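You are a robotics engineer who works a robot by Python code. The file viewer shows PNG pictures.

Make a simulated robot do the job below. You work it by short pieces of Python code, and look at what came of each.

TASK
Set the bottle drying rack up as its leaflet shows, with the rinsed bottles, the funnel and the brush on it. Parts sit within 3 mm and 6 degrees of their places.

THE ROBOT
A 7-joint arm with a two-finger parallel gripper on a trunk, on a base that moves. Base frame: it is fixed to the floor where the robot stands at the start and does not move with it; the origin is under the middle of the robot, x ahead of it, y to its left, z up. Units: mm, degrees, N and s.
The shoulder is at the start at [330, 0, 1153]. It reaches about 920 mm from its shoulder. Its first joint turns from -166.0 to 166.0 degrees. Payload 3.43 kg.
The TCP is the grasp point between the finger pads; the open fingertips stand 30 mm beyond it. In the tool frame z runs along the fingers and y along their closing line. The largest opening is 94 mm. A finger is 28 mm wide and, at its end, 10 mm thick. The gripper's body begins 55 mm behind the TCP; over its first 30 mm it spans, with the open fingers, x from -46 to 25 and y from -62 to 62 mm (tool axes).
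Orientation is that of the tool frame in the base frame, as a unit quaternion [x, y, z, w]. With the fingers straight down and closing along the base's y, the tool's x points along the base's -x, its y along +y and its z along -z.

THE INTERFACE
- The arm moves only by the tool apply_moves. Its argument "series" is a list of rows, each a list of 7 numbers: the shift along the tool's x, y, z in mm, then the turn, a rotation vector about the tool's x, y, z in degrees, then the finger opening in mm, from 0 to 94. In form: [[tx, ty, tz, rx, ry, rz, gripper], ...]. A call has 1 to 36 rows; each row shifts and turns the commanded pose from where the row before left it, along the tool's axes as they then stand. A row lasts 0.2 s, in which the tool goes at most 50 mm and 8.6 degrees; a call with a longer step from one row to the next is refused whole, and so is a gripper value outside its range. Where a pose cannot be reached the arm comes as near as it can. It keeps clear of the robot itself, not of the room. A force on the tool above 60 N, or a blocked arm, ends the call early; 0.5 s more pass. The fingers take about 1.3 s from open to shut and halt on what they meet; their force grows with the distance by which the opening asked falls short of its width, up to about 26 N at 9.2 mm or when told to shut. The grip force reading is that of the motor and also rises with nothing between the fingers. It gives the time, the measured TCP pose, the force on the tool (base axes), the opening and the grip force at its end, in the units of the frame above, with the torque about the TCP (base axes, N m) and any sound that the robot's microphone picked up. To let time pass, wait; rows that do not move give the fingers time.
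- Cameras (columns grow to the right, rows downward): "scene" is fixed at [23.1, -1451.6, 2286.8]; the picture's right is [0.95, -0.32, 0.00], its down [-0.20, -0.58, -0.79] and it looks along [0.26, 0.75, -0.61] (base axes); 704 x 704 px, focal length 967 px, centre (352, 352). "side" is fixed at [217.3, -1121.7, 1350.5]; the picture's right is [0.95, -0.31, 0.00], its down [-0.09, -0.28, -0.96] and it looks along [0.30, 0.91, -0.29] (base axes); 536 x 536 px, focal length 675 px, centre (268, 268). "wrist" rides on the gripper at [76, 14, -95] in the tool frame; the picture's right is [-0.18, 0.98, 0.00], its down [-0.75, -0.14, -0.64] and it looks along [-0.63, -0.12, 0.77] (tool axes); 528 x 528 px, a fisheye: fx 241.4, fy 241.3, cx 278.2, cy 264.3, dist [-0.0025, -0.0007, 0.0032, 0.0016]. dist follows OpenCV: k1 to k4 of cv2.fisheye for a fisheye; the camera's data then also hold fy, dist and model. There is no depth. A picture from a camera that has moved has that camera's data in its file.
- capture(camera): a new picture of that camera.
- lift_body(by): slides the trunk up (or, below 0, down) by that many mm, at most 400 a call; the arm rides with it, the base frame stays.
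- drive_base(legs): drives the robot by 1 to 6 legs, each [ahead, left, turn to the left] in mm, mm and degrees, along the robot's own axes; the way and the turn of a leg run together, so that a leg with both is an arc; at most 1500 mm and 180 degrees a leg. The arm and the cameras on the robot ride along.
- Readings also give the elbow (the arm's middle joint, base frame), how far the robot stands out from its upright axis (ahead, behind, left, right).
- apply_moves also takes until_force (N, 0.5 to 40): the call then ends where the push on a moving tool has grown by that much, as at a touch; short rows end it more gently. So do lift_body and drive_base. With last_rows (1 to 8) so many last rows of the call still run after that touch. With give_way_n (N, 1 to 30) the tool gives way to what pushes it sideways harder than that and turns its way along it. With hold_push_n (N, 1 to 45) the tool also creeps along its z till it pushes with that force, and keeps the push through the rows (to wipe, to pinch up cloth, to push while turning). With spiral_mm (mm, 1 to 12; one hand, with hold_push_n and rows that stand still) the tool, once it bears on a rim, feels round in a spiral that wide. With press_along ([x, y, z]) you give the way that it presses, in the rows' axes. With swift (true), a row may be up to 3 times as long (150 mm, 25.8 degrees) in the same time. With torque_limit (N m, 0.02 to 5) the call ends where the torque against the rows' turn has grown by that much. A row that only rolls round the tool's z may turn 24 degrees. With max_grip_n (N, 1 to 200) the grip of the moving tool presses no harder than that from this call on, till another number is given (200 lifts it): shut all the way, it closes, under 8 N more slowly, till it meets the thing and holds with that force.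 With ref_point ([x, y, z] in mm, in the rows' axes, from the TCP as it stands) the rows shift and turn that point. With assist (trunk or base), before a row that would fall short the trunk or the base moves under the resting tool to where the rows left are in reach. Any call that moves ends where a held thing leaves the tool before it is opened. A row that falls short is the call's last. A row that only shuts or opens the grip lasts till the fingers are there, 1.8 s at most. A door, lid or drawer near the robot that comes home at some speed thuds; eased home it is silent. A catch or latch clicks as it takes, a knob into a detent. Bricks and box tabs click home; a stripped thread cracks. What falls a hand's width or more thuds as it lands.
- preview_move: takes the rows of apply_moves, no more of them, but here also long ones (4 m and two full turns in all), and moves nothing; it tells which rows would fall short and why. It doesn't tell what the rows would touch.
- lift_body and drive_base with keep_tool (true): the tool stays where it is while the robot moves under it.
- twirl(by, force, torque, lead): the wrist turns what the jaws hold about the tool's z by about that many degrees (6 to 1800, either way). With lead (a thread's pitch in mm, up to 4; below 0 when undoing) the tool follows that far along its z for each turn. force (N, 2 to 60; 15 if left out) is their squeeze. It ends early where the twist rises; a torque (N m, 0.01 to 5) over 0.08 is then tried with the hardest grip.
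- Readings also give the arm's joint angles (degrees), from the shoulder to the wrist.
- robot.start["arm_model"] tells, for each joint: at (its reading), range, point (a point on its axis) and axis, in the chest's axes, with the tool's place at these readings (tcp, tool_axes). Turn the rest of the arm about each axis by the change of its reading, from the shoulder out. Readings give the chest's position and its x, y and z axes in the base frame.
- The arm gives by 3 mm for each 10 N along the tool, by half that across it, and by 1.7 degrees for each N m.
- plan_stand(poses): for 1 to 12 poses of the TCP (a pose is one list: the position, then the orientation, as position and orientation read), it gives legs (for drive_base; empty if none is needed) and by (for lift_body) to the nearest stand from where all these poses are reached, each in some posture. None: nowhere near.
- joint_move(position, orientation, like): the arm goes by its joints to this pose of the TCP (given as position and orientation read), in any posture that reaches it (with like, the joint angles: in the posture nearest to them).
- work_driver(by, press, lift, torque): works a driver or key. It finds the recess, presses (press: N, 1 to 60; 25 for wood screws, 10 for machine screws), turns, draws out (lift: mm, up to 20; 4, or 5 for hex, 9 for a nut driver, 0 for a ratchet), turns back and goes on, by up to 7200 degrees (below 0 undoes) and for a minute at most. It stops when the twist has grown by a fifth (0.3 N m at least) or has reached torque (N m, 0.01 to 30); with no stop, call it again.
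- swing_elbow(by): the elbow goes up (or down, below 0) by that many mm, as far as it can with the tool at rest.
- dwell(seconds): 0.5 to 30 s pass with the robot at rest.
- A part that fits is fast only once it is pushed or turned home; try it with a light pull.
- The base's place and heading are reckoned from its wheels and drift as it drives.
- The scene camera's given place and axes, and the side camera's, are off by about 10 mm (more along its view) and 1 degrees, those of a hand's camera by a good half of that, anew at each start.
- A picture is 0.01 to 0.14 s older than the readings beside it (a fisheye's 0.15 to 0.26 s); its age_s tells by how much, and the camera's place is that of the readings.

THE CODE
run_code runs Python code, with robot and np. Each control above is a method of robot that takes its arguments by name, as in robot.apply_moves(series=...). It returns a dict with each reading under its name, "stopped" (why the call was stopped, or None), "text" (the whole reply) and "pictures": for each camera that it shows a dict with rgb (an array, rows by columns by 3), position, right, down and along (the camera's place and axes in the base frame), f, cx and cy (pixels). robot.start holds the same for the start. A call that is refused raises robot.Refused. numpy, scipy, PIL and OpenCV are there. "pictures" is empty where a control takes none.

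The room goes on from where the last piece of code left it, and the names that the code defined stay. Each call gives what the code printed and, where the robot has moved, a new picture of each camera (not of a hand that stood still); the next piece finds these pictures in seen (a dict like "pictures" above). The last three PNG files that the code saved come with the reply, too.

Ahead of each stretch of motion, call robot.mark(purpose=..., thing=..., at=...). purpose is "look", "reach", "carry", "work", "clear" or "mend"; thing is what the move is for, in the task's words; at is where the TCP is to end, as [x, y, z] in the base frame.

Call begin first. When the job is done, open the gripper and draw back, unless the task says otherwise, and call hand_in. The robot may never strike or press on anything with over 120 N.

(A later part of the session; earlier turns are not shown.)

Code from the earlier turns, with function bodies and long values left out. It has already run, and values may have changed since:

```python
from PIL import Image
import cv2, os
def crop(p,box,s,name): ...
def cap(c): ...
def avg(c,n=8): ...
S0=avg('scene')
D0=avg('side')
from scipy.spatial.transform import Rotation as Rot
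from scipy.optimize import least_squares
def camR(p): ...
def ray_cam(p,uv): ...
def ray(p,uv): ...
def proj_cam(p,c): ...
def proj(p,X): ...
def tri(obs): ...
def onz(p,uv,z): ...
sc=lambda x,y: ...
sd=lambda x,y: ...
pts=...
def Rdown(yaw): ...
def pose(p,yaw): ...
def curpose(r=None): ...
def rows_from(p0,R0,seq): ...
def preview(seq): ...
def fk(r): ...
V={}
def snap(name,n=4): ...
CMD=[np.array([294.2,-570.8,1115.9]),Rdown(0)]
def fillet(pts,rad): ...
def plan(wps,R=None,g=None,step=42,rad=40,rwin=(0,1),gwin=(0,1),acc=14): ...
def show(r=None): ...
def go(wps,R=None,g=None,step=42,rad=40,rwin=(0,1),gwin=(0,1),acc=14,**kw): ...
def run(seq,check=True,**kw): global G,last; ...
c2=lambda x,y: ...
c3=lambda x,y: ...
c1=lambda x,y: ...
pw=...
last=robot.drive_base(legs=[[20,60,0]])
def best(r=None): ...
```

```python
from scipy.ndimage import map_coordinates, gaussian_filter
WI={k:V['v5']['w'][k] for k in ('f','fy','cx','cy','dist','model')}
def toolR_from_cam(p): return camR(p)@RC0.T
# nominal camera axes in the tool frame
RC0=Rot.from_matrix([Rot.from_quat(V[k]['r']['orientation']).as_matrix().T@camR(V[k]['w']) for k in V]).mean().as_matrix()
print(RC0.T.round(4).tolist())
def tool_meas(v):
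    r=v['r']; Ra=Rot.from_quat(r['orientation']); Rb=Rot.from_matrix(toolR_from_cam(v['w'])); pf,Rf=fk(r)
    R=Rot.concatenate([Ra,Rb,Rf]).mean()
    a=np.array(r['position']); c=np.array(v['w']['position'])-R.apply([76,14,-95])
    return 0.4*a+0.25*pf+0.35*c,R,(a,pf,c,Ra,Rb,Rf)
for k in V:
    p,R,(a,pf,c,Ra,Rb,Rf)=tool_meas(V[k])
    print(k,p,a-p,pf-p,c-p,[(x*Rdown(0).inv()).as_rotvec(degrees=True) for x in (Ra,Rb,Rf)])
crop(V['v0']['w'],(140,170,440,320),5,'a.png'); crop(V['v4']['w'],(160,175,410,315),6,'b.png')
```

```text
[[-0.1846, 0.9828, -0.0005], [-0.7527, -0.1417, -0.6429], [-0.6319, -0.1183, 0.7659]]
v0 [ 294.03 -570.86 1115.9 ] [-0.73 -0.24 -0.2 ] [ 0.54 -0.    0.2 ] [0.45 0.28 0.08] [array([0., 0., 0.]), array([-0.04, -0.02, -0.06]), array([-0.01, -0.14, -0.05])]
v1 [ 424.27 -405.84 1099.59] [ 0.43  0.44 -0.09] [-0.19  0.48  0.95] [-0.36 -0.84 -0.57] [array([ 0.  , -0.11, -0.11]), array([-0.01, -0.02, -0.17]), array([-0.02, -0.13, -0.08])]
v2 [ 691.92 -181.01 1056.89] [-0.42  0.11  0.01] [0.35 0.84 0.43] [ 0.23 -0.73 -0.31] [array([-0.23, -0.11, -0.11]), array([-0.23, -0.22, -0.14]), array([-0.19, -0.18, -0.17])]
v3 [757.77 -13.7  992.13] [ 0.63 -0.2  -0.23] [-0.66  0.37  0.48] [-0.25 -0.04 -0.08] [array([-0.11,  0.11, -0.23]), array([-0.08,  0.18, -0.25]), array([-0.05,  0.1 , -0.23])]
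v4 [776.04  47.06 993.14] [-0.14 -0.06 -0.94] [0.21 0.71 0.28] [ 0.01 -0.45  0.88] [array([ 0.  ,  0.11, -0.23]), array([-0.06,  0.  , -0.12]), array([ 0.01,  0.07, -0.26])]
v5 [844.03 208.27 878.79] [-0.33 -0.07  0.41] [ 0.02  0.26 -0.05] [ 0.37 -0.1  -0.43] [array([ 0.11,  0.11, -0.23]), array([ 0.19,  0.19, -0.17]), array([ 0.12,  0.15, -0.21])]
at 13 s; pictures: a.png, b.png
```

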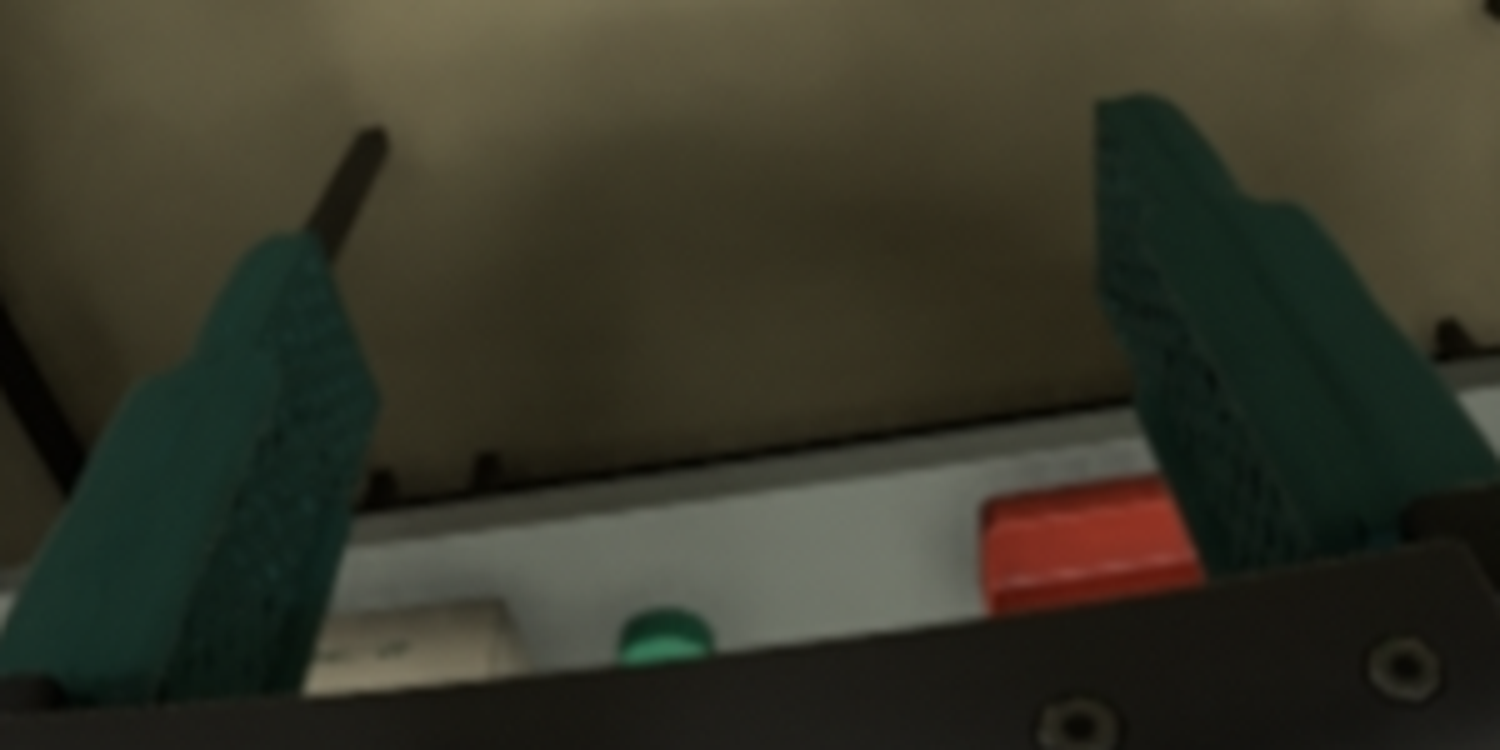

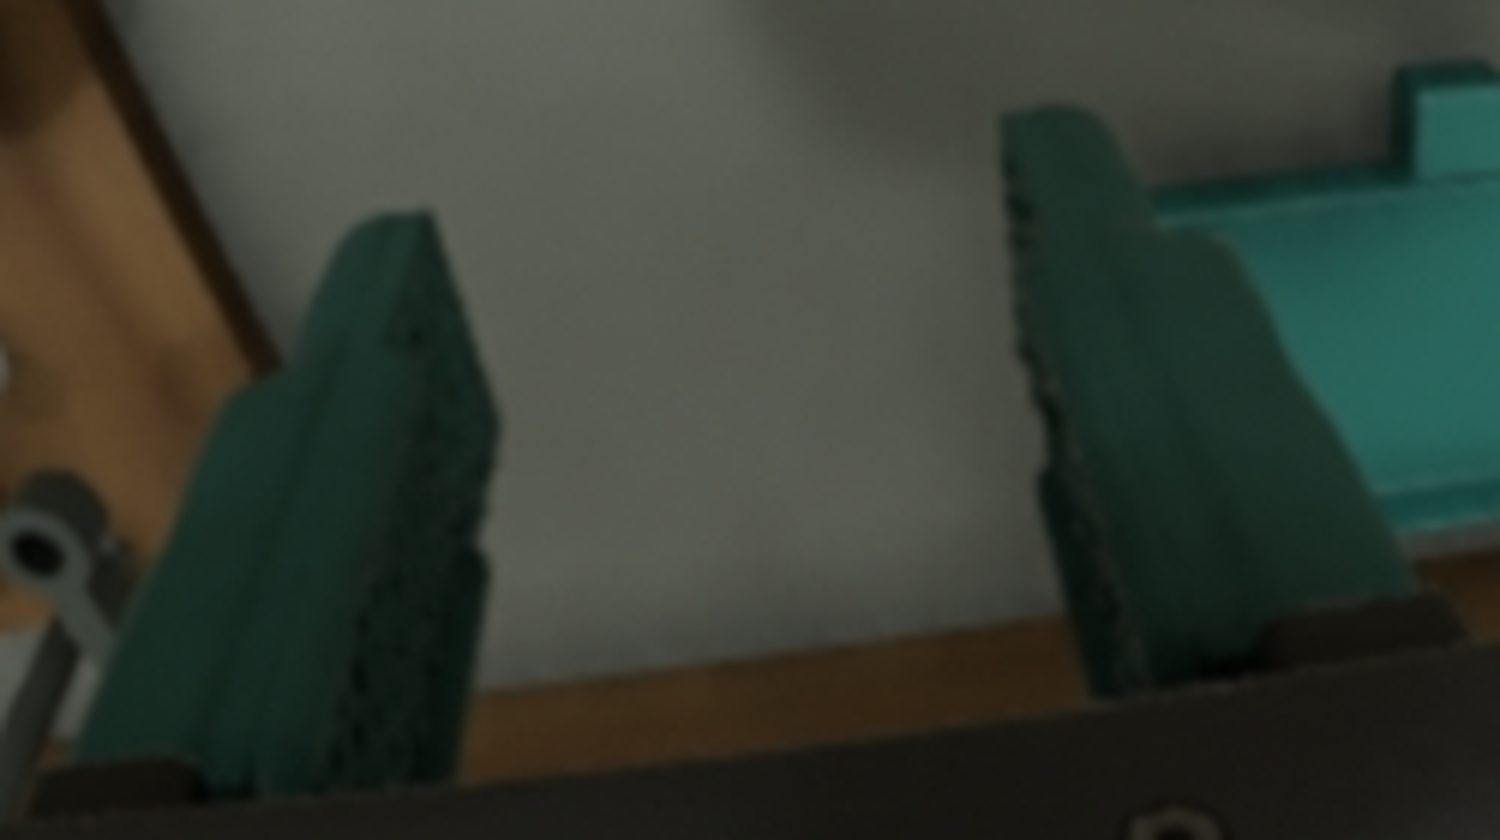

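```python
HE=dict(t=np.array([76.,14,-95]),R=RC0.copy())
def mkcam(p,R,he=None,img=None):
    he=he or HE; Rm=R.as_matrix()@he['R']
    d=dict(WI); d.update(position=p+R.apply(he['t']),right=Rm[:,0],down=Rm[:,1],along=Rm[:,2])
    if img is not None: d['rgb']=img['rgb']; d['f32']=img['f32']
    return d
def wcam(k):
    v=V[k]; p,R=v.get('ba') or tool_meas(v)[:2]; return mkcam(p,R,img=v['w'])
def tcam(k): return mkcam(np.zeros(3),Rot.identity(),img=V[k]['w'])
def gripmask(w,extra=None):
    m=np.zeros((528,528),np.uint8); c=mkcam(np.zeros(3),Rot.identity())
    for s in (-1,1):
        for (t,z0,z1) in ((11,-10,31),(17,-55,2)):
            pts=np.array([[x,s*y,z] for x in np.linspace(-15,15,4) for y in (w/2-.5,w/2+t) for z in np.linspace(z0,z1,5)])
            cv2.fillConvexPoly(m,cv2.convexHull(proj(c,pts).astype(np.int32)),1)
    cv2.fillPoly(m,[np.array([[133,312],[434,274],[462,330],[495,420],[495,528],[90,528],[92,430]],np.int32)],1)
    yy,xx=np.mgrid[:528,:528]; m[np.hypot(xx-278.2,yy-264.3)>267]=1
    if extra is not None:
        for e in extra: cv2.fillPoly(m,[np.array(e,np.int32)],1)
    return cv2.dilate(m,np.ones((9,9),np.uint8))
def edge_find(img,uv,nrm,rng=3,sign=0,thr=3):
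    ts=np.arange(-rng-1.5,rng+1.51,.25)
    xy=uv[:,None,:]+ts[None,:,None]*nrm[:,None,:]
    if img.ndim==2: img=img[...,None]
    prof=np.stack([map_coordinates(img[...,c],[xy[...,1],xy[...,0]],order=3,mode='nearest') for c in range(img.shape[2])],-1)
    g=np.gradient(prof,.25,axis=1)
    g=np.linalg.norm(g,axis=2)/np.sqrt(img.shape[2]) if sign==0 else sign*g.mean(2)
    i=np.argmax(g[:,6:-6],1)+6; out=[];ok=[]
    for n in range(len(uv)):
        seg=g[n,i[n]-6:i[n]+7]; w=np.clip(seg-0.5*seg[6],0,None)
        t=(w*ts[i[n]-6:i[n]+7]).sum()/max(w.sum(),1e-9)
        out.append(uv[n]+t*nrm[n]); ok.append(seg[6]>thr and 6<i[n]<len(ts)-7)
    return np.array(out),np.array(ok)
# rack model: x,y,z,yaw, a,b, slots(u0,pitch,v0,v1,hw), holes 6x(u,v,r)
def rackW(m,uv,dz=0):
    uv=np.asarray(uv,float); c,s=np.cos(np.radians(m[3])),np.sin(np.radians(m[3]))
    return np.stack([m[0]+c*uv[...,1]-s*uv[...,0],m[1]+s*uv[...,1]+c*uv[...,0],m[2]+dz+0*uv[...,0]],-1)
def rackL(m,X):
    c,s=np.cos(np.radians(m[3])),np.sin(np.radians(m[3])); d=np.asarray(X)-m[:3]
    return np.stack([-s*d[...,0]+c*d[...,1],c*d[...,0]+s*d[...,1],d[...,2]],-1)
def rack_samples(m):
    a,b=m[4],m[5]; Pn=[];Nn=[];T=[]   # normal points from the bright face into the dark
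    for t in np.linspace(-.96,.96,36):
        Pn+=[[t*a,b],[t*a,-b]];Nn+=[[0,1],[0,-1]];T+=[0,0]
    for t in np.linspace(-.9,.9,14):
        Pn+=[[a,t*b],[-a,t*b]];Nn+=[[1,0],[-1,0]];T+=[0,0]
    u0,pt,v0,v1,hw=m[6:11]
    for i in range(16):
        for f in (.2,.8):
            for s in (-1,1): Pn.append([u0+i*pt+s*hw,v0+f*(v1-v0)]);Nn.append([-s,0]);T.append(1)
    for h in m[11:29].reshape(6,3):
        for an in np.arange(12)*np.pi/6:
            d=np.array([np.cos(an),np.sin(an)]); Pn.append(h[:2]+h[2]*d);Nn.append(-d);T.append(2)
    return np.array(Pn,float),np.array(Nn,float),np.array(T)
c4=lambda x,y:np.array([30+x/3.4-.5,10+y/3.4-.5])
cam=wcam('v4'); cs=np.array([onz(cam,c4(*q),834) for q in [(505,93),(515,462),(1474,573),(1556,278)]]); print(cs)
M=np.zeros(29); M[:3]=cs.mean(0); M[3]=-14; L=rackL(M,cs); print(L); M[4]=np.abs(L[:,0]).mean(); M[5]=np.abs(L[:,1]).mean()
sl=rackL(M,[onz(cam,c4(*q),834) for q in [(773,141),(768,239),(1375,258),(1361,343)]]); print(sl)
M[6:11]=[sl[:2,0].mean(),(sl[2:,0].mean()-sl[:2,0].mean())/15,sl[::2,1].mean(),sl[1::2,1].mean(),1.5]
hs=rackL(M,[onz(cam,c4(*q),834) for q in [(1409,447),(1265,402),(1086,363),(883,338),(619,378),(1507,320)]]); print(hs)
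M[11:]=np.c_[hs[:,:2],[5,5,5,5,6,6]].ravel()
FING=[(94.1,1,1,(358.7,189.9)),(94.1,-1,-1,(215.7,249.5)),(55,1,1,(326.5,193.7)),(55,-1,1,(231.3,209.5)),(55,-1,-1,(243.0,244.5)),(44.8,1,1,(318.0,195.1)),(44.8,-1,1,(239.2,208.6)),(44.8,-1,-1,(250.1,243.9)),(69.9,1,1,(339.25,192)),(69.9,-1,1,(219.75,211.75))]
def rack_obs(k,m,rng):
    cam=wcam(k); Pn,Nn,T=rack_samples(m); uv=proj(cam,rackW(m,Pn))
    tg=proj(cam,rackW(m,Pn+.1*np.c_[-Nn[:,1],Nn[:,0]]))-uv; n=np.c_[tg[:,1],-tg[:,0]]; n/=np.linalg.norm(n,axis=1)[:,None]
    n*=np.sign(((proj(cam,rackW(m,Pn+.1*Nn))-uv)*n).sum(1))[:,None]
    mk=gripmask(V[k]['r']['width'],V[k].get('occ')); ui=np.clip(uv.round().astype(int),0,527)
    vis=(mk[ui[:,1],ui[:,0]]==0)&(uv.min(1)>4)&(uv.max(1)<523)
    for h in V[k].get('skip',[]): vis[164+12*h:176+12*h]=False
    img=(cam['f32'].mean(2)/255)**1.6*255
    e,ok=edge_find(img,uv,n,rng,-1,5); idx=np.where(vis&ok)[0]
    return idx,e[idx],n[idx],T[idx]
def BA(keys,rngs=(3,2,2),stage={'v1':0,'v2':0,'v3':0},verbose=True):
    global M,BAX
    meas={k:tool_meas(V[k])[:2] for k in keys}
    x=np.r_[M,HE['t'],Rot.from_matrix(HE['R']@RC0.T).as_rotvec(degrees=True),13,0,0,0,np.zeros(3),np.zeros(6*len(keys))]; M0=M.copy()
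    def unpack(x):
        he=dict(t=x[29:32],R=Rot.from_rotvec(x[32:35],degrees=True).as_matrix()@RC0); ps={}
        for i,k in enumerate(keys):
            d=x[42+6*i:48+6*i]; p=meas[k][0]+d[:3]; R=Rot.from_rotvec(d[3:],degrees=True)*meas[k][1]
            if k in stage:
                Q=Rot.from_euler('z',x[38],degrees=True); c=np.array([-70,-140,0]); p=c+Q.apply(p-c)+[x[36],x[37],0]; R=Q*R
            ps[k]=(p,R)
        return he,ps
    for rng in rngs:
        obs={k:rack_obs(k,M,rng) for k in keys}
        def res(x,split=False):
            m=x[:29]; he,ps=unpack(x); X=rackW(m,rack_samples(m)[0]); out=[]
            for k in keys:
                idx,e,n,T=obs[k]; out.append((((proj(mkcam(*ps[k],he),X[idx])-e)*n).sum(1)+x[39:42][T])/.3)
            c=mkcam(np.zeros(3),Rot.identity(),he)
            out.append(np.concatenate([(proj(c,[sx*x[35],s*w/2,30])-uv)/.6 for w,s,sx,uv in FING]))
            out.append((x[42:].reshape(-1,6)/[.35,.35,.35,.05,.05,.05]).ravel())
            out.append(np.r_[(x[29:32]-[76,14,-95])/4,x[32:35]/.6,(x[35]-13)/2,x[36:38]/1.5,x[38]/.1,x[39:42]/.5,(m-M0)/20])
            return out if split else np.concatenate(out)
        s=least_squares(res,x,loss='soft_l1',f_scale=1.5,max_nfev=15); x=s.x
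        M=x[:29].copy(); he,ps=unpack(x); HE.update(he)
        for k in keys: V[k]['ba']=ps[k]
    BAX=x; o=res(x,True); sd_=np.sqrt(np.diag(np.linalg.inv(s.jac.T@s.jac)))
    if verbose:
        for i,k in enumerate(keys): print(k,len(o[i]),'rms px %.2f'%(.3*np.sqrt(np.mean(o[i]**2))),x[42+6*i:48+6*i])
        print('fing',o[len(keys)]*.6); print('rack',M[:11],'sd',sd_[:4]); print(M[11:].reshape(6,3).T); print('HE',x[29:42],'sd',sd_[29:35])
import time; t=time.time(); BA(['v2','v3','v4','v5'],(4,2,2)); print(time.time()-t)
def overlay(cam,box,s,name,pts=(),lines=(),gain=1):
    a=np.clip(cam['f32']*gain,0,255).astype(np.uint8)
    im=np.array(Image.fromarray(a).crop(box).resize((int((box[2]-box[0])*s),int((box[3]-box[1])*s)),Image.BICUBIC))
    f=lambda X:((proj(cam,X)+.5-box[:2])*s-.5)
    for X in pts:
        for q in np.atleast_2d(f(X)): cv2.circle(im,tuple((q*16).astype(int)),24,(255,0,0),-1,cv2.LINE_AA,4)
    for X in lines: cv2.polylines(im,[(f(X)*16).astype(np.int32)],False,(255,40,255),1,cv2.LINE_AA,4)
    Image.fromarray(im).save(name)
overlay(wcam('v4'),(150,10,500,200),4,'a.png',[rackW(M,rack_samples(M)[0])])
```

```text
[[607.29 -20.1  834.  ]
 [725.12 -50.23 834.  ]
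 [810.03 286.9  834.  ]
 [691.03 317.65 834.  ]]
[[-173.54  -60.9     0.  ]
 [-174.28   60.72    0.  ]
 [ 173.38   61.54    0.  ]
 [ 174.43  -61.36    0.  ]]
[[-94.73 -37.91   0.  ]
 [-94.84  -7.07   0.  ]
 [ 93.02 -37.68   0.  ]
 [ 93.71  -7.15   0.  ]]
[[ 123.51   22.84    0.  ]
 [  62.21   22.51    0.  ]
 [   0.56   22.46    0.  ]
 [ -60.47   22.23    0.  ]
 [-138.52   35.42    0.  ]
 [ 154.61  -36.73    0.  ]]
v2 201 rms px 0.10 [ 0.12  1.33  0.02  0.04 -0.02 -0.02]
v3 210 rms px 0.11 [-0.22 -1.04  0.82 -0.01  0.03  0.01]
v4 230 rms px 0.11 [ 0.13 -0.65 -0.25 -0.06  0.   -0.01]
v5 77 rms px 0.08 [-0.05  0.58 -0.27  0.02 -0.01  0.02]
fing [ 0.8  -0.18 -0.64  0.07 -0.39  0.06  0.13  0.23  0.14  0.31 -0.82 -0.12  0.53 -0.53  0.71 -0.35 -0.23  0.1  -0.14  0.45]
rack [715.03 126.63 836.31 -14.32 170.6   60.04 -92.33  12.34 -25.5    2.6    1.07] sd [0.46 0.54 0.89 0.14]
[[ 122.56   62.3     2.09  -58.2  -135.61  152.68]
 [  22.     21.96   21.97   21.94   35.06  -36.12]
 [   5.33    5.32    5.32    5.28    6.38    6.61]]
HE [ 70.1   12.02 -94.42   0.42  -0.1    0.23  12.87  -2.07   0.37  -0.02   0.2   -0.64   0.27] sd [0.48 0.25 0.57 0.06 0.14 0.14]
2.412075996398926
at 13 s; pictures: a.png
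```

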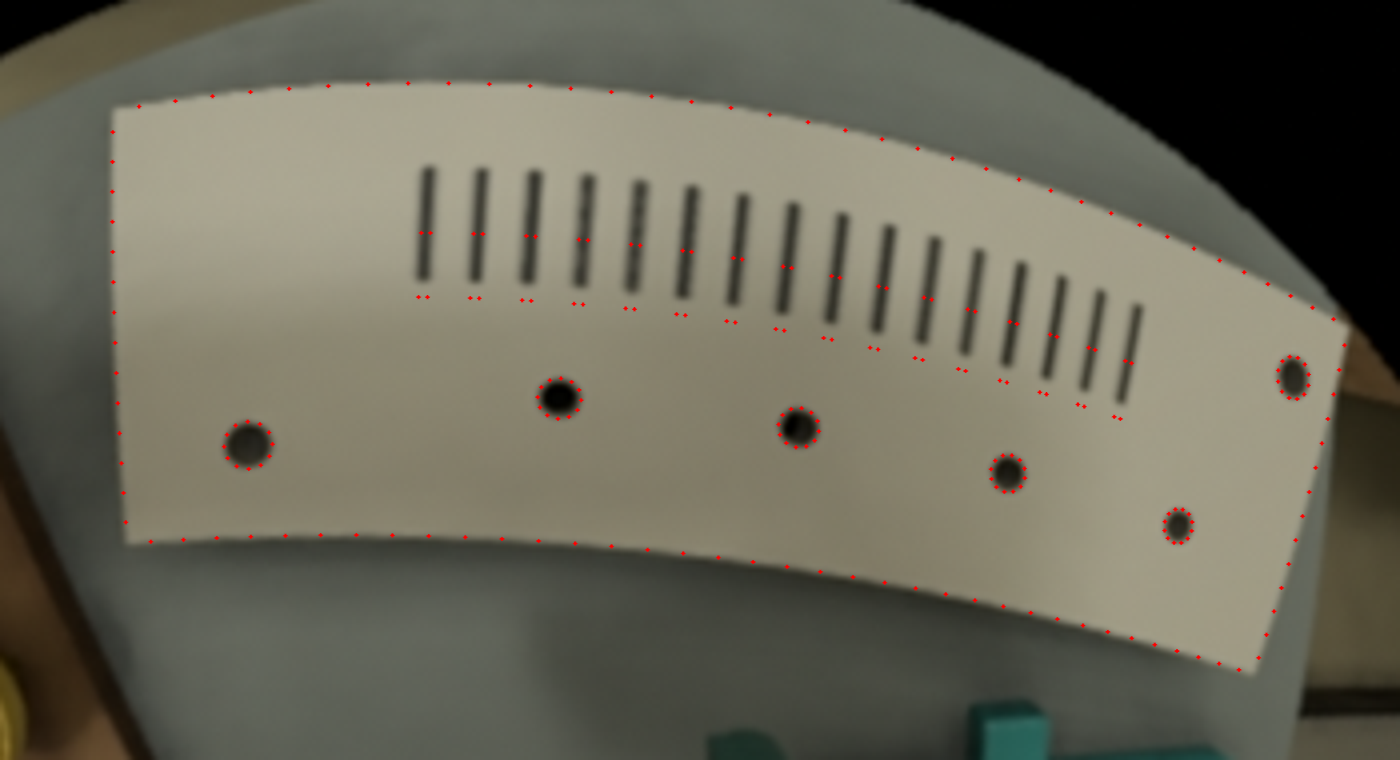

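```python
def BA(keys,rngs=(3,2,2),stage={'v1':0,'v2':0,'v3':0},verbose=True,sp=.7,sr=.08):
    global M,BAX
    meas={k:tool_meas(V[k])[:2] for k in keys}
    M[8:10]=[-37,-7]
    x=np.r_[M,HE['t'],Rot.from_matrix(HE['R']@RC0.T).as_rotvec(degrees=True),13,0,0,0,np.zeros(3),np.zeros(6*len(keys))]; M0=M.copy()
    sm=np.full(29,20.); sm[8:10]=.01
    def unpack(x):
        he=dict(t=x[29:32],R=Rot.from_rotvec(x[32:35],degrees=True).as_matrix()@RC0); ps={}
        for i,k in enumerate(keys):
            d=x[42+6*i:48+6*i]; p=meas[k][0]+d[:3]; R=Rot.from_rotvec(d[3:],degrees=True)*meas[k][1]
            if k in stage:
                Q=Rot.from_euler('z',x[38],degrees=True); c=np.array([-70,-140,0]); p=c+Q.apply(p-c)+[x[36],x[37],0]; R=Q*R
            ps[k]=(p,R)
        return he,ps
    for rng in rngs:
        obs={k:rack_obs(k,M,rng) for k in keys}
        def res(x,split=False):
            m=x[:29]; he,ps=unpack(x); X=rackW(m,rack_samples(m)[0]); out=[]
            for k in keys:
                idx,e,n,T=obs[k]; out.append((((proj(mkcam(*ps[k],he),X[idx])-e)*n).sum(1)+x[39:42][T])/.3)
            c=mkcam(np.zeros(3),Rot.identity(),he)
            out.append(np.concatenate([(proj(c,[sx*x[35],s*w/2,30])-uv)/.6 for w,s,sx,uv in FING]))
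            out.append((x[42:].reshape(-1,6)/[sp,sp,sp,sr,sr,sr]).ravel())
            out.append(np.r_[(x[29:32]-[76,14,-95])/4,x[32:35]/.6,(x[35]-13)/2,x[36:38]/1.5,x[38]/.1,x[39:42]/.5,(m-M0)/sm,(m[4]-170)/.5])
            return out if split else np.concatenate(out)
        s=least_squares(res,x,loss='soft_l1',f_scale=1.5,max_nfev=15); x=s.x
        M=x[:29].copy(); he,ps=unpack(x); HE.update(he)
        for k in keys: V[k]['ba']=ps[k]
    BAX=x; o=res(x,True); sd_=np.sqrt(np.diag(np.linalg.inv(s.jac.T@s.jac)))
    if verbose:
        for i,k in enumerate(keys): print(k,len(o[i]),'rms px %.2f'%(.3*np.sqrt(np.mean(o[i]**2))),x[42+6*i:48+6*i])
        print('fing',o[len(keys)]*.6); print('rack',M[:11],'sd',sd_[:4]); print(M[11:].reshape(6,3).T); print('HE',x[29:42],'sd',sd_[29:35])
BA(['v1','v2','v3','v4','v5'])
crop(V['v5']['w'],(160,175,410,310),6,'a.png'); crop(V['v4']['w'],(340,175,470,275),10,'b.png')
overlay(wcam('v1'),(440,205,528,285),14,'c.png',lines=[rackW(M,[[u,-60] for u in np.linspace(-170,170,30)],dz) for dz in (0,-40)],gain=1.3)
```

```text
v1 155 rms px 0.33 [-0.36 -0.02 -0.54  0.03  0.04  0.04]
v2 201 rms px 0.13 [ 0.54  1.48  0.06  0.03 -0.05 -0.04]
v3 210 rms px 0.12 [-0.37 -1.09  0.95 -0.01  0.03 -0.  ]
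v4 230 rms px 0.12 [ 0.61 -0.65 -0.19 -0.04 -0.01 -0.01]
v5 81 rms px 0.19 [-0.32  0.53 -0.1  -0.03 -0.    0.01]
fing [ 0.81  0.04 -0.72  0.02 -0.36  0.16  0.13  0.    0.08  0.35 -0.78 -0.05  0.55 -0.74  0.65 -0.28 -0.21  0.24 -0.15  0.18]
rack [715.11 126.26 837.09 -14.1  170.09  59.82 -92.05  12.29 -37.    -7.     1.35] sd [0.66 0.62 0.79 0.12]
[[ 122.29   62.24    2.17  -58.04 -135.25  152.29]
 [  21.98   21.92   21.92   21.9    34.97  -36.02]
 [   5.17    5.15    5.14    5.06    6.14    6.31]]
HE [ 70.23  11.82 -94.49   0.44  -0.1    0.02  12.96  -1.1    0.35  -0.     0.26  -0.44   0.08] sd [0.41 0.24 0.56 0.06 0.1  0.12]
at 13 s; pictures: a.png, b.png, c.png
```

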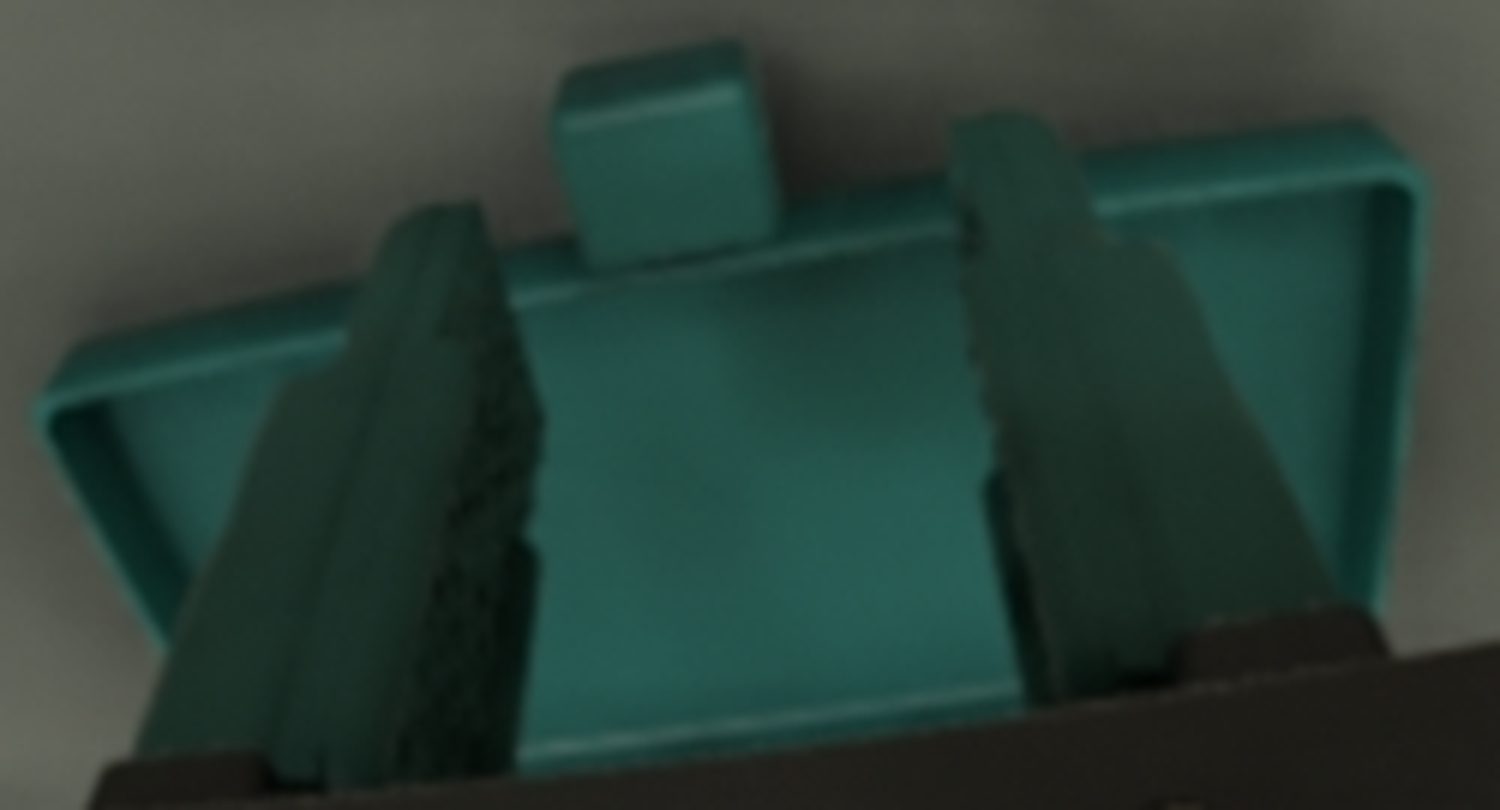

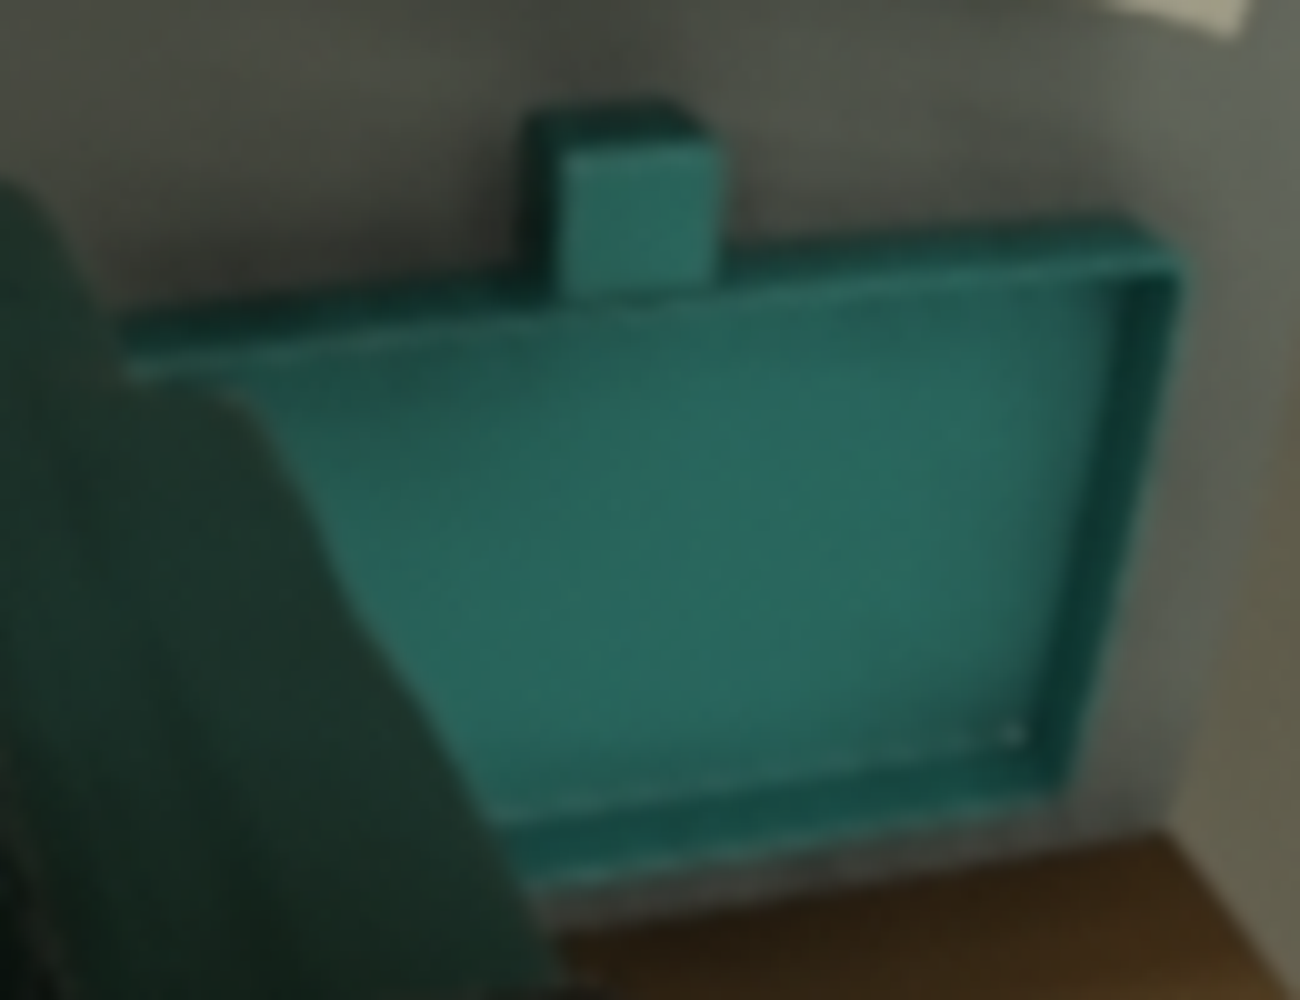

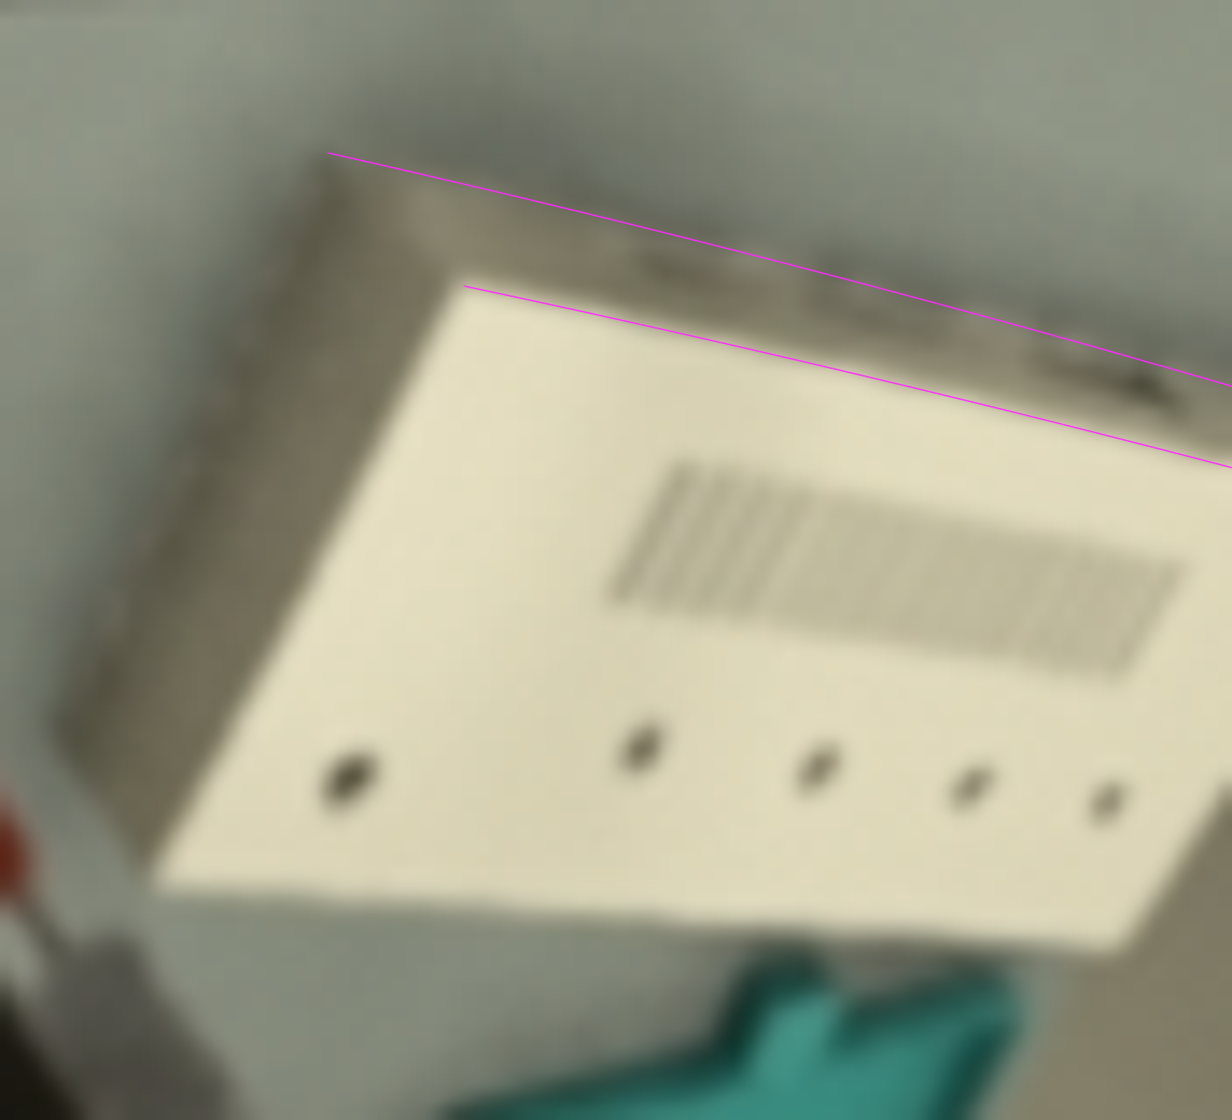

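```python
BA(['v2','v3','v4','v5'],verbose=False); print(M[:6],HE['t'],BAX[32:35])
c5=lambda x,y:np.array([160+x/6-.5,175+y/6-.5]); c4b=lambda x,y:np.array([340+x/10-.5,175+y/10-.5])
# joint fit: fixed cameras + free points, wrist cameras fixed
known={'bFL':rackW(M,[170,-60]),'bBL':rackW(M,[170,60]),'bFR':rackW(M,[-170,-60])}
for n_,h in zip(['h1','h2','h3','h4','h5','hBrush'],M[11:].reshape(6,3)): known[n_]=rackW(M,h[:2])
wobs={k:[('v2',c2(*pw[k][0])),('v3',c3(*pw[k][1]))] for k in ['tFR','tFL','wA','brush','green','brown','pink','pegS1']}
wobs['tFL']+=[('v4',c4b(1190,255)),('v5',c5(1425,168))]; wobs['tFR']+=[('v5',c5(32,408))]
wobs['wA']+=[('v4',c4(340,249))]; wobs['brown']+=[('v4',c4(100,762))]; wobs['pink']+=[('v4',c4(246,831))]; wobs['blue']=[('v4',c4(294,1007))]
wobs['wB']=[('v2',c2(394,178))]; wobs['pegL1']=[('v2',c2(631,231))]; wobs['pegS2']=[('v2',c2(770,764)),('v4',c4(332,916))]; wobs['ring']=[('v4',c4(461,872))]
wobs['funnel']=[('v3',c3(526,523)),('v4',c4(351,621))]; wobs['tBL']=[('v4',c4b(1066,795)),('v3',c3(1495,747))]
free=list(wobs)+['pegL2','post','bFRlow','wC','wBlow','tBR','pegL1c']
def adj(p,d):
    q=dict(p); R=Rot.from_rotvec(d[3:],degrees=True).as_matrix()@camR(p); q.update(position=p['position']+d[:3],right=R[:,0],down=R[:,1],along=R[:,2]); return q
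WC={k:wcam(k) for k in V}
def res(x):
    S,D=adj(S0,x[:6]),adj(D0,x[6:12]); X=dict(known); X.update({k:x[12+3*i:15+3*i] for i,k in enumerate(free)}); o=[]
    for k,P_ in X.items():
        o+=[(proj(S,P_)-sc(*pts[k][0]))/.4,(proj(D,P_)-sd(*pts[k][1]))/.4]
        for v,uv in wobs.get(k,[]): o.append((proj(WC[v],P_)-uv)/.5)
    o+=[(proj(D,[[359.5,-456,1085.8],[385.5,-456,1085.8]])-[[199.1,317.5],[225.5,315.5]]).ravel()/2,(proj(S,[[359.5,-456,1085.8],[385.5,-456,1085.8]])-[[355.3,546.4],[371.3,542.6]]).ravel()/1.5]
    o+=[x[:12]/np.tile([10,10,10,1,1,1],2),[(X['wA'][2]-X['wB'][2])/.3,(X['wC'][2]-X['wB'][2])/.3,(X['wBlow'][2]-X['bFRlow'][2])/.3]]
    return np.concatenate(o)
x0=np.r_[np.zeros(12),np.concatenate([tri([(S0,sc(*pts[k][0])),(D0,sd(*pts[k][1]))])[0]+[20,60,-40] for k in free])]
s=least_squares(res,x0,loss='soft_l1'); print(np.sqrt(np.mean(s.fun**2)),s.x[:12]); FX=s.x[:12].copy()
SC,DC=adj(S0,FX[:6]),adj(D0,FX[6:]); PT={k:s.x[12+3*i:15+3*i] for i,k in enumerate(free)}
for k in PT: print(k,PT[k])
print('handle',tri([(WC['v5'],c5(556,126)),(WC['v4'],c4b(562,155))]),tri([(WC['v5'],c5(752,84)),(WC['v4'],c4b(722,139))]),tri([(WC['v5'],c5(590,270)),(WC['v4'],c4b(556,300))]),tri([(WC['v5'],c5(778,236)),(WC['v4'],c4b(716,285))]),sep='\n')
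print('low',tri([(WC['v5'],c5(1368,118)),(WC['v4'],c4b(1125,212))]),tri([(WC['v5'],c5(742,38)),(WC['v4'],c4b(675,96))]))
```

```text
[715.21 126.4  836.72 -14.19 170.26  59.91] [ 70.32  11.96 -94.38] [ 0.45 -0.17  0.12]
0.8760711575109192 [-3.34 -0.31 -8.42  0.49 -0.14  0.31  1.92  7.36 -4.87 -0.27  0.52 -0.31]
tFR [863.28  99.69 808.57]
tFL [863.71 299.41 808.52]
wA [ 632.29 -105.92  809.35]
brush [ 682.71 -120.53  947.71]
green [ 695.68 -209.25  884.06]
brown [ 755.36 -204.45  920.72]
pink [ 815.39 -199.3   884.25]
pegS1 [ 721.73 -162.19  911.45]
blue [ 875.28 -194.28  921.07]
wB [ 644.4  -244.09  809.38]
pegL1 [ 657.25 -168.03  947.59]
pegS2 [ 841.9  -151.49  911.02]
ring [ 849.27 -106.74  887.78]
funnel [ 758.14 -118.32  863.05]
tBL [968.08 302.09 807.96]
pegL2 [ 906.76 -144.98  946.94]
post [ 901.11 -101.49  888.29]
bFRlow [615.82 -23.19 795.9 ]
wC [ 932.74 -218.29  809.36]
wBlow [ 644.   -245.26  795.87]
tBR [964.93 102.51 809.93]
pegL1c [ 656.67 -168.67  814.87]
handle
(array([840.28, 187.57, 809.09]), [array([-0.1, -0.7]), array([0. , 0.4])])
(array([839.62, 212.08, 809.1 ]), [array([-0. , -0.5]), array([0. , 0.3])])
(array([860.73, 187.15, 810.67]), [array([-0. , -0.1]), array([0., 0.])])
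(array([860.04, 211.72, 811.69]), [array([0. , 0.1]), array([-0. , -0.1])])
low (array([862.21, 296.15, 795.36]), [array([0., 0.]), array([-0., -0.])]) (array([838.62, 211.23, 795.69]), [array([-0. , -0.2]), array([-0. ,  0.1])])
at 13 s; pictures: none, as the robot has not moved
```

```python
def ortho(cam,c,half,z,s=6,yaw=0,gain=1,grid=10):
    # top view: picture right = -y', picture up = +x'
    hu,hv=half; uu,vv=np.meshgrid(np.arange(hu,-hu,-1/s),np.arange(hv,-hv,-1/s))
    X=rackW([c[0],c[1],z,yaw],np.stack([uu,vv],-1)); q=proj(cam,X).astype(np.float32)
    im=np.clip(cv2.remap(cam['f32'],q[...,0],q[...,1],cv2.INTER_CUBIC)*gain,0,255).astype(np.uint8)
    if grid:
        for u in np.arange(-(hu//grid)*grid,hu,grid):
            for v in np.arange(-(hv//grid)*grid,hv,grid):
                cv2.circle(im,(int(round((hu-u)*s)),int(round((hv-v)*s))),3 if u==0 and v==0 else 1,(255,0,0),-1)
    return im
ims=[ortho(WC[k],(861,199.5),(115,32),811,6,0,1.6) for k in ('v5','v4','v3')]+[ortho(WC['v5'],(861,199.5),(115,32),795.5,6,0,1.6)]
Image.fromarray(np.vstack(ims)).save('a.png')
```

```text
at 13 s; pictures: a.png
```

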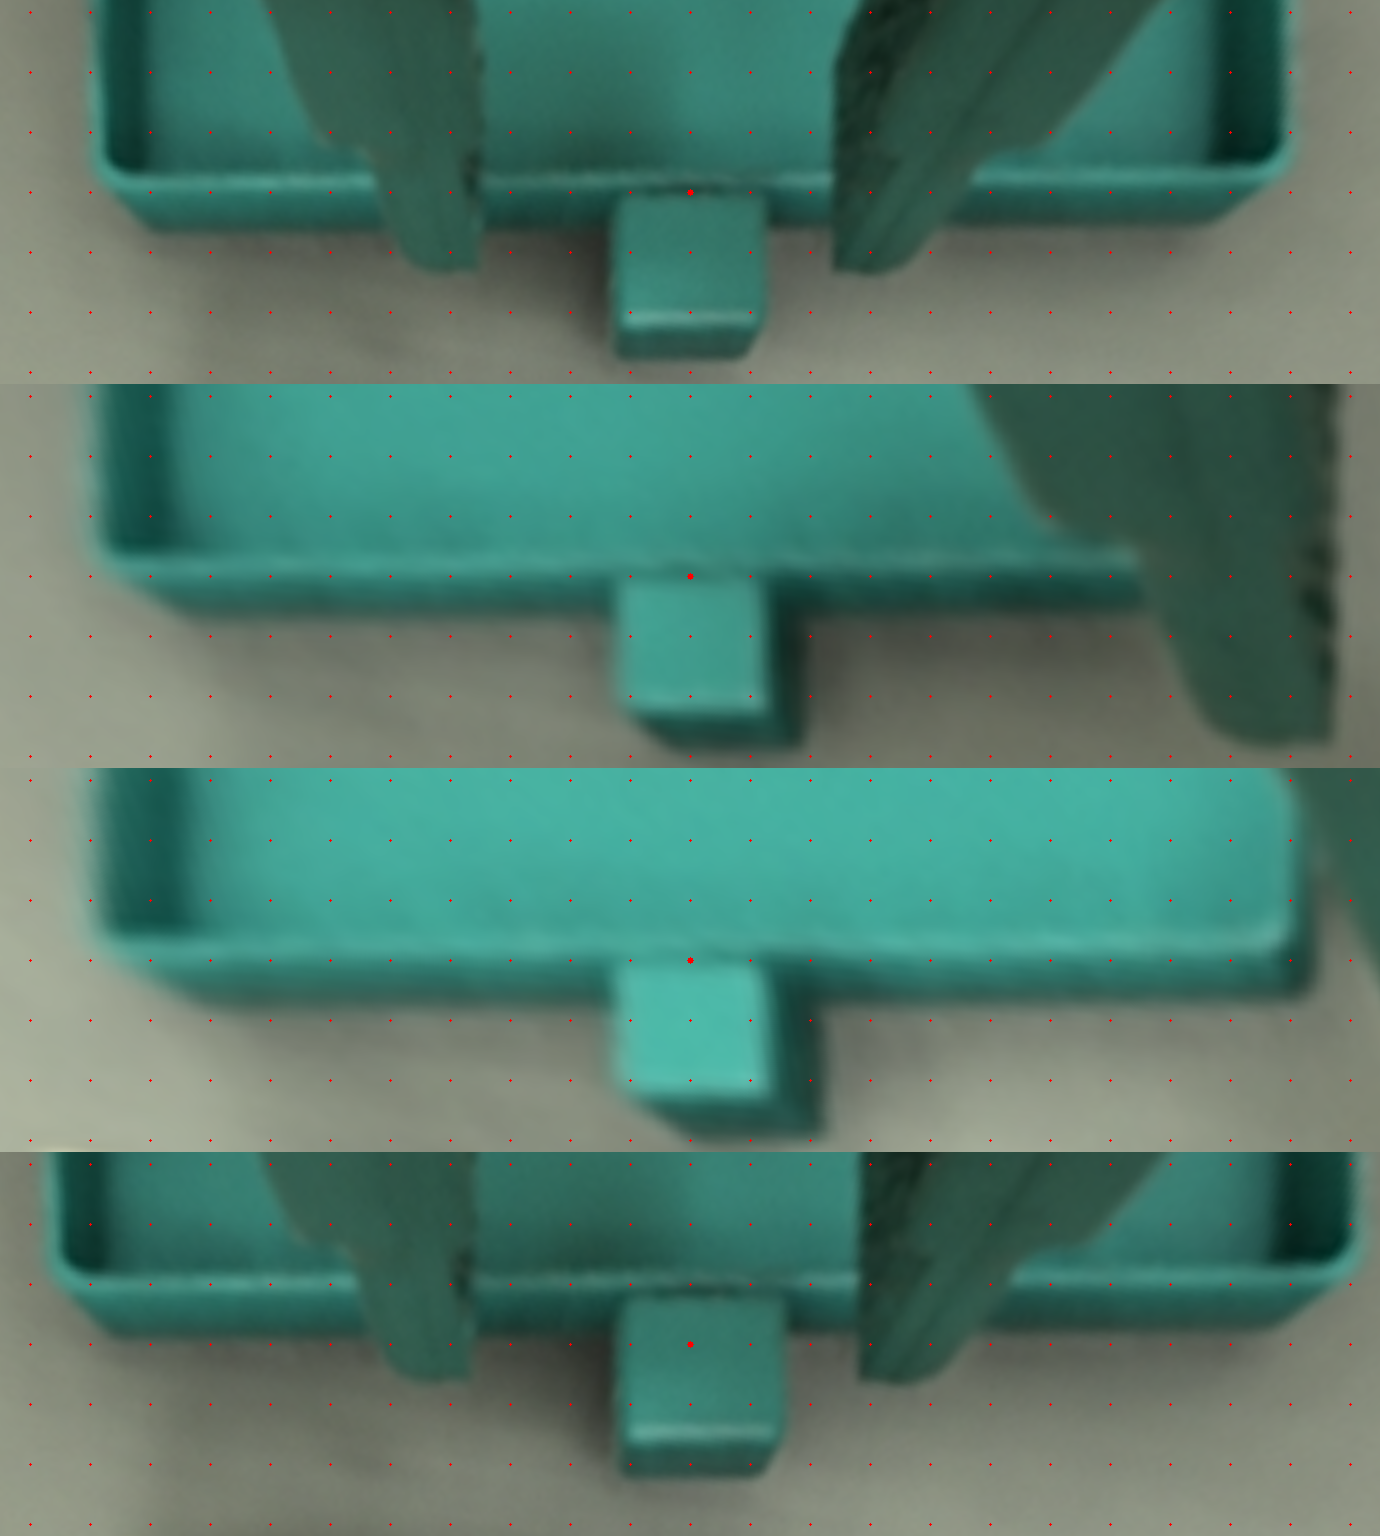

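```python
def locate(k,rngs=(4,2),verbose=True,sp=.7,sr=.08):
    p0,R0=tool_meas(V[k])[:2]; V[k]['ba']=(p0,R0); x=np.zeros(6); X=rackW(M,rack_samples(M)[0])
    for rng in rngs:
        idx,e,n,T=rack_obs(k,M,rng)
        def res(x): return np.r_[(((proj(mkcam(p0+x[:3],Rot.from_rotvec(x[3:],degrees=True)*R0),X[idx])-e)*n).sum(1)+BAX[39:42][T])/.3,x/[sp,sp,sp,sr,sr,sr]]
        s=least_squares(res,x,loss='cauchy',f_scale=1.5); x=s.x; V[k]['ba']=(p0+x[:3],Rot.from_rotvec(x[3:],degrees=True)*R0)
    if verbose: print(k,'n',len(idx),'med px %.2f'%(.3*np.median(np.abs(s.fun))),'meas',p0,'vis',V[k]['ba'][0],'d',x,'eul',(V[k]['ba'][1]*Rdown(0).inv()).as_euler('xyz',degrees=True))
    return V[k]['ba']
print(V['v5']['ba'][0])
CMD[0],CMD[1]=V['v5']['ba'][0].copy(),V['v5']['ba'][1]
robot.mark(purpose='reach',thing='drip tray of the drying rack',at=[846,199.4,828])
go([[846,199.4,850],[846,199.4,828]],R=0.35,g=38,rad=10,acc=8,rwin=(0,.6),gwin=(0,.5))
snap('v6'); locate('v6')
crop(V['v6']['w'],(130,160,440,320),5,'a.png'); crop(V['v6']['d'],(320,240,430,330),10,'b.png')
```

```text
[843.91 208.79 878.64]
t 14.4 pos [845.7, 201.2, 847.4] cmd [846.  199.4 828. ] eul [-0.12 -1.15  0.46] F [-9.9, -1.6, 36.5] T [-0.14, -0.22, -0.08] w 38.2 ff 0.0 stop None
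    ["joints allow a turn about the tool's z of: [100.0, -240.0]"]
v6 n 57 med px 0.09 meas [846.13 200.56 847.07] vis [846.77 200.12 847.18] d [ 0.64 -0.44  0.1  -0.02  0.06 -0.04] eul [-0.03 -1.    0.4 ]
at 14 s; pictures: scene, wrist, side, a.png, b.png
```

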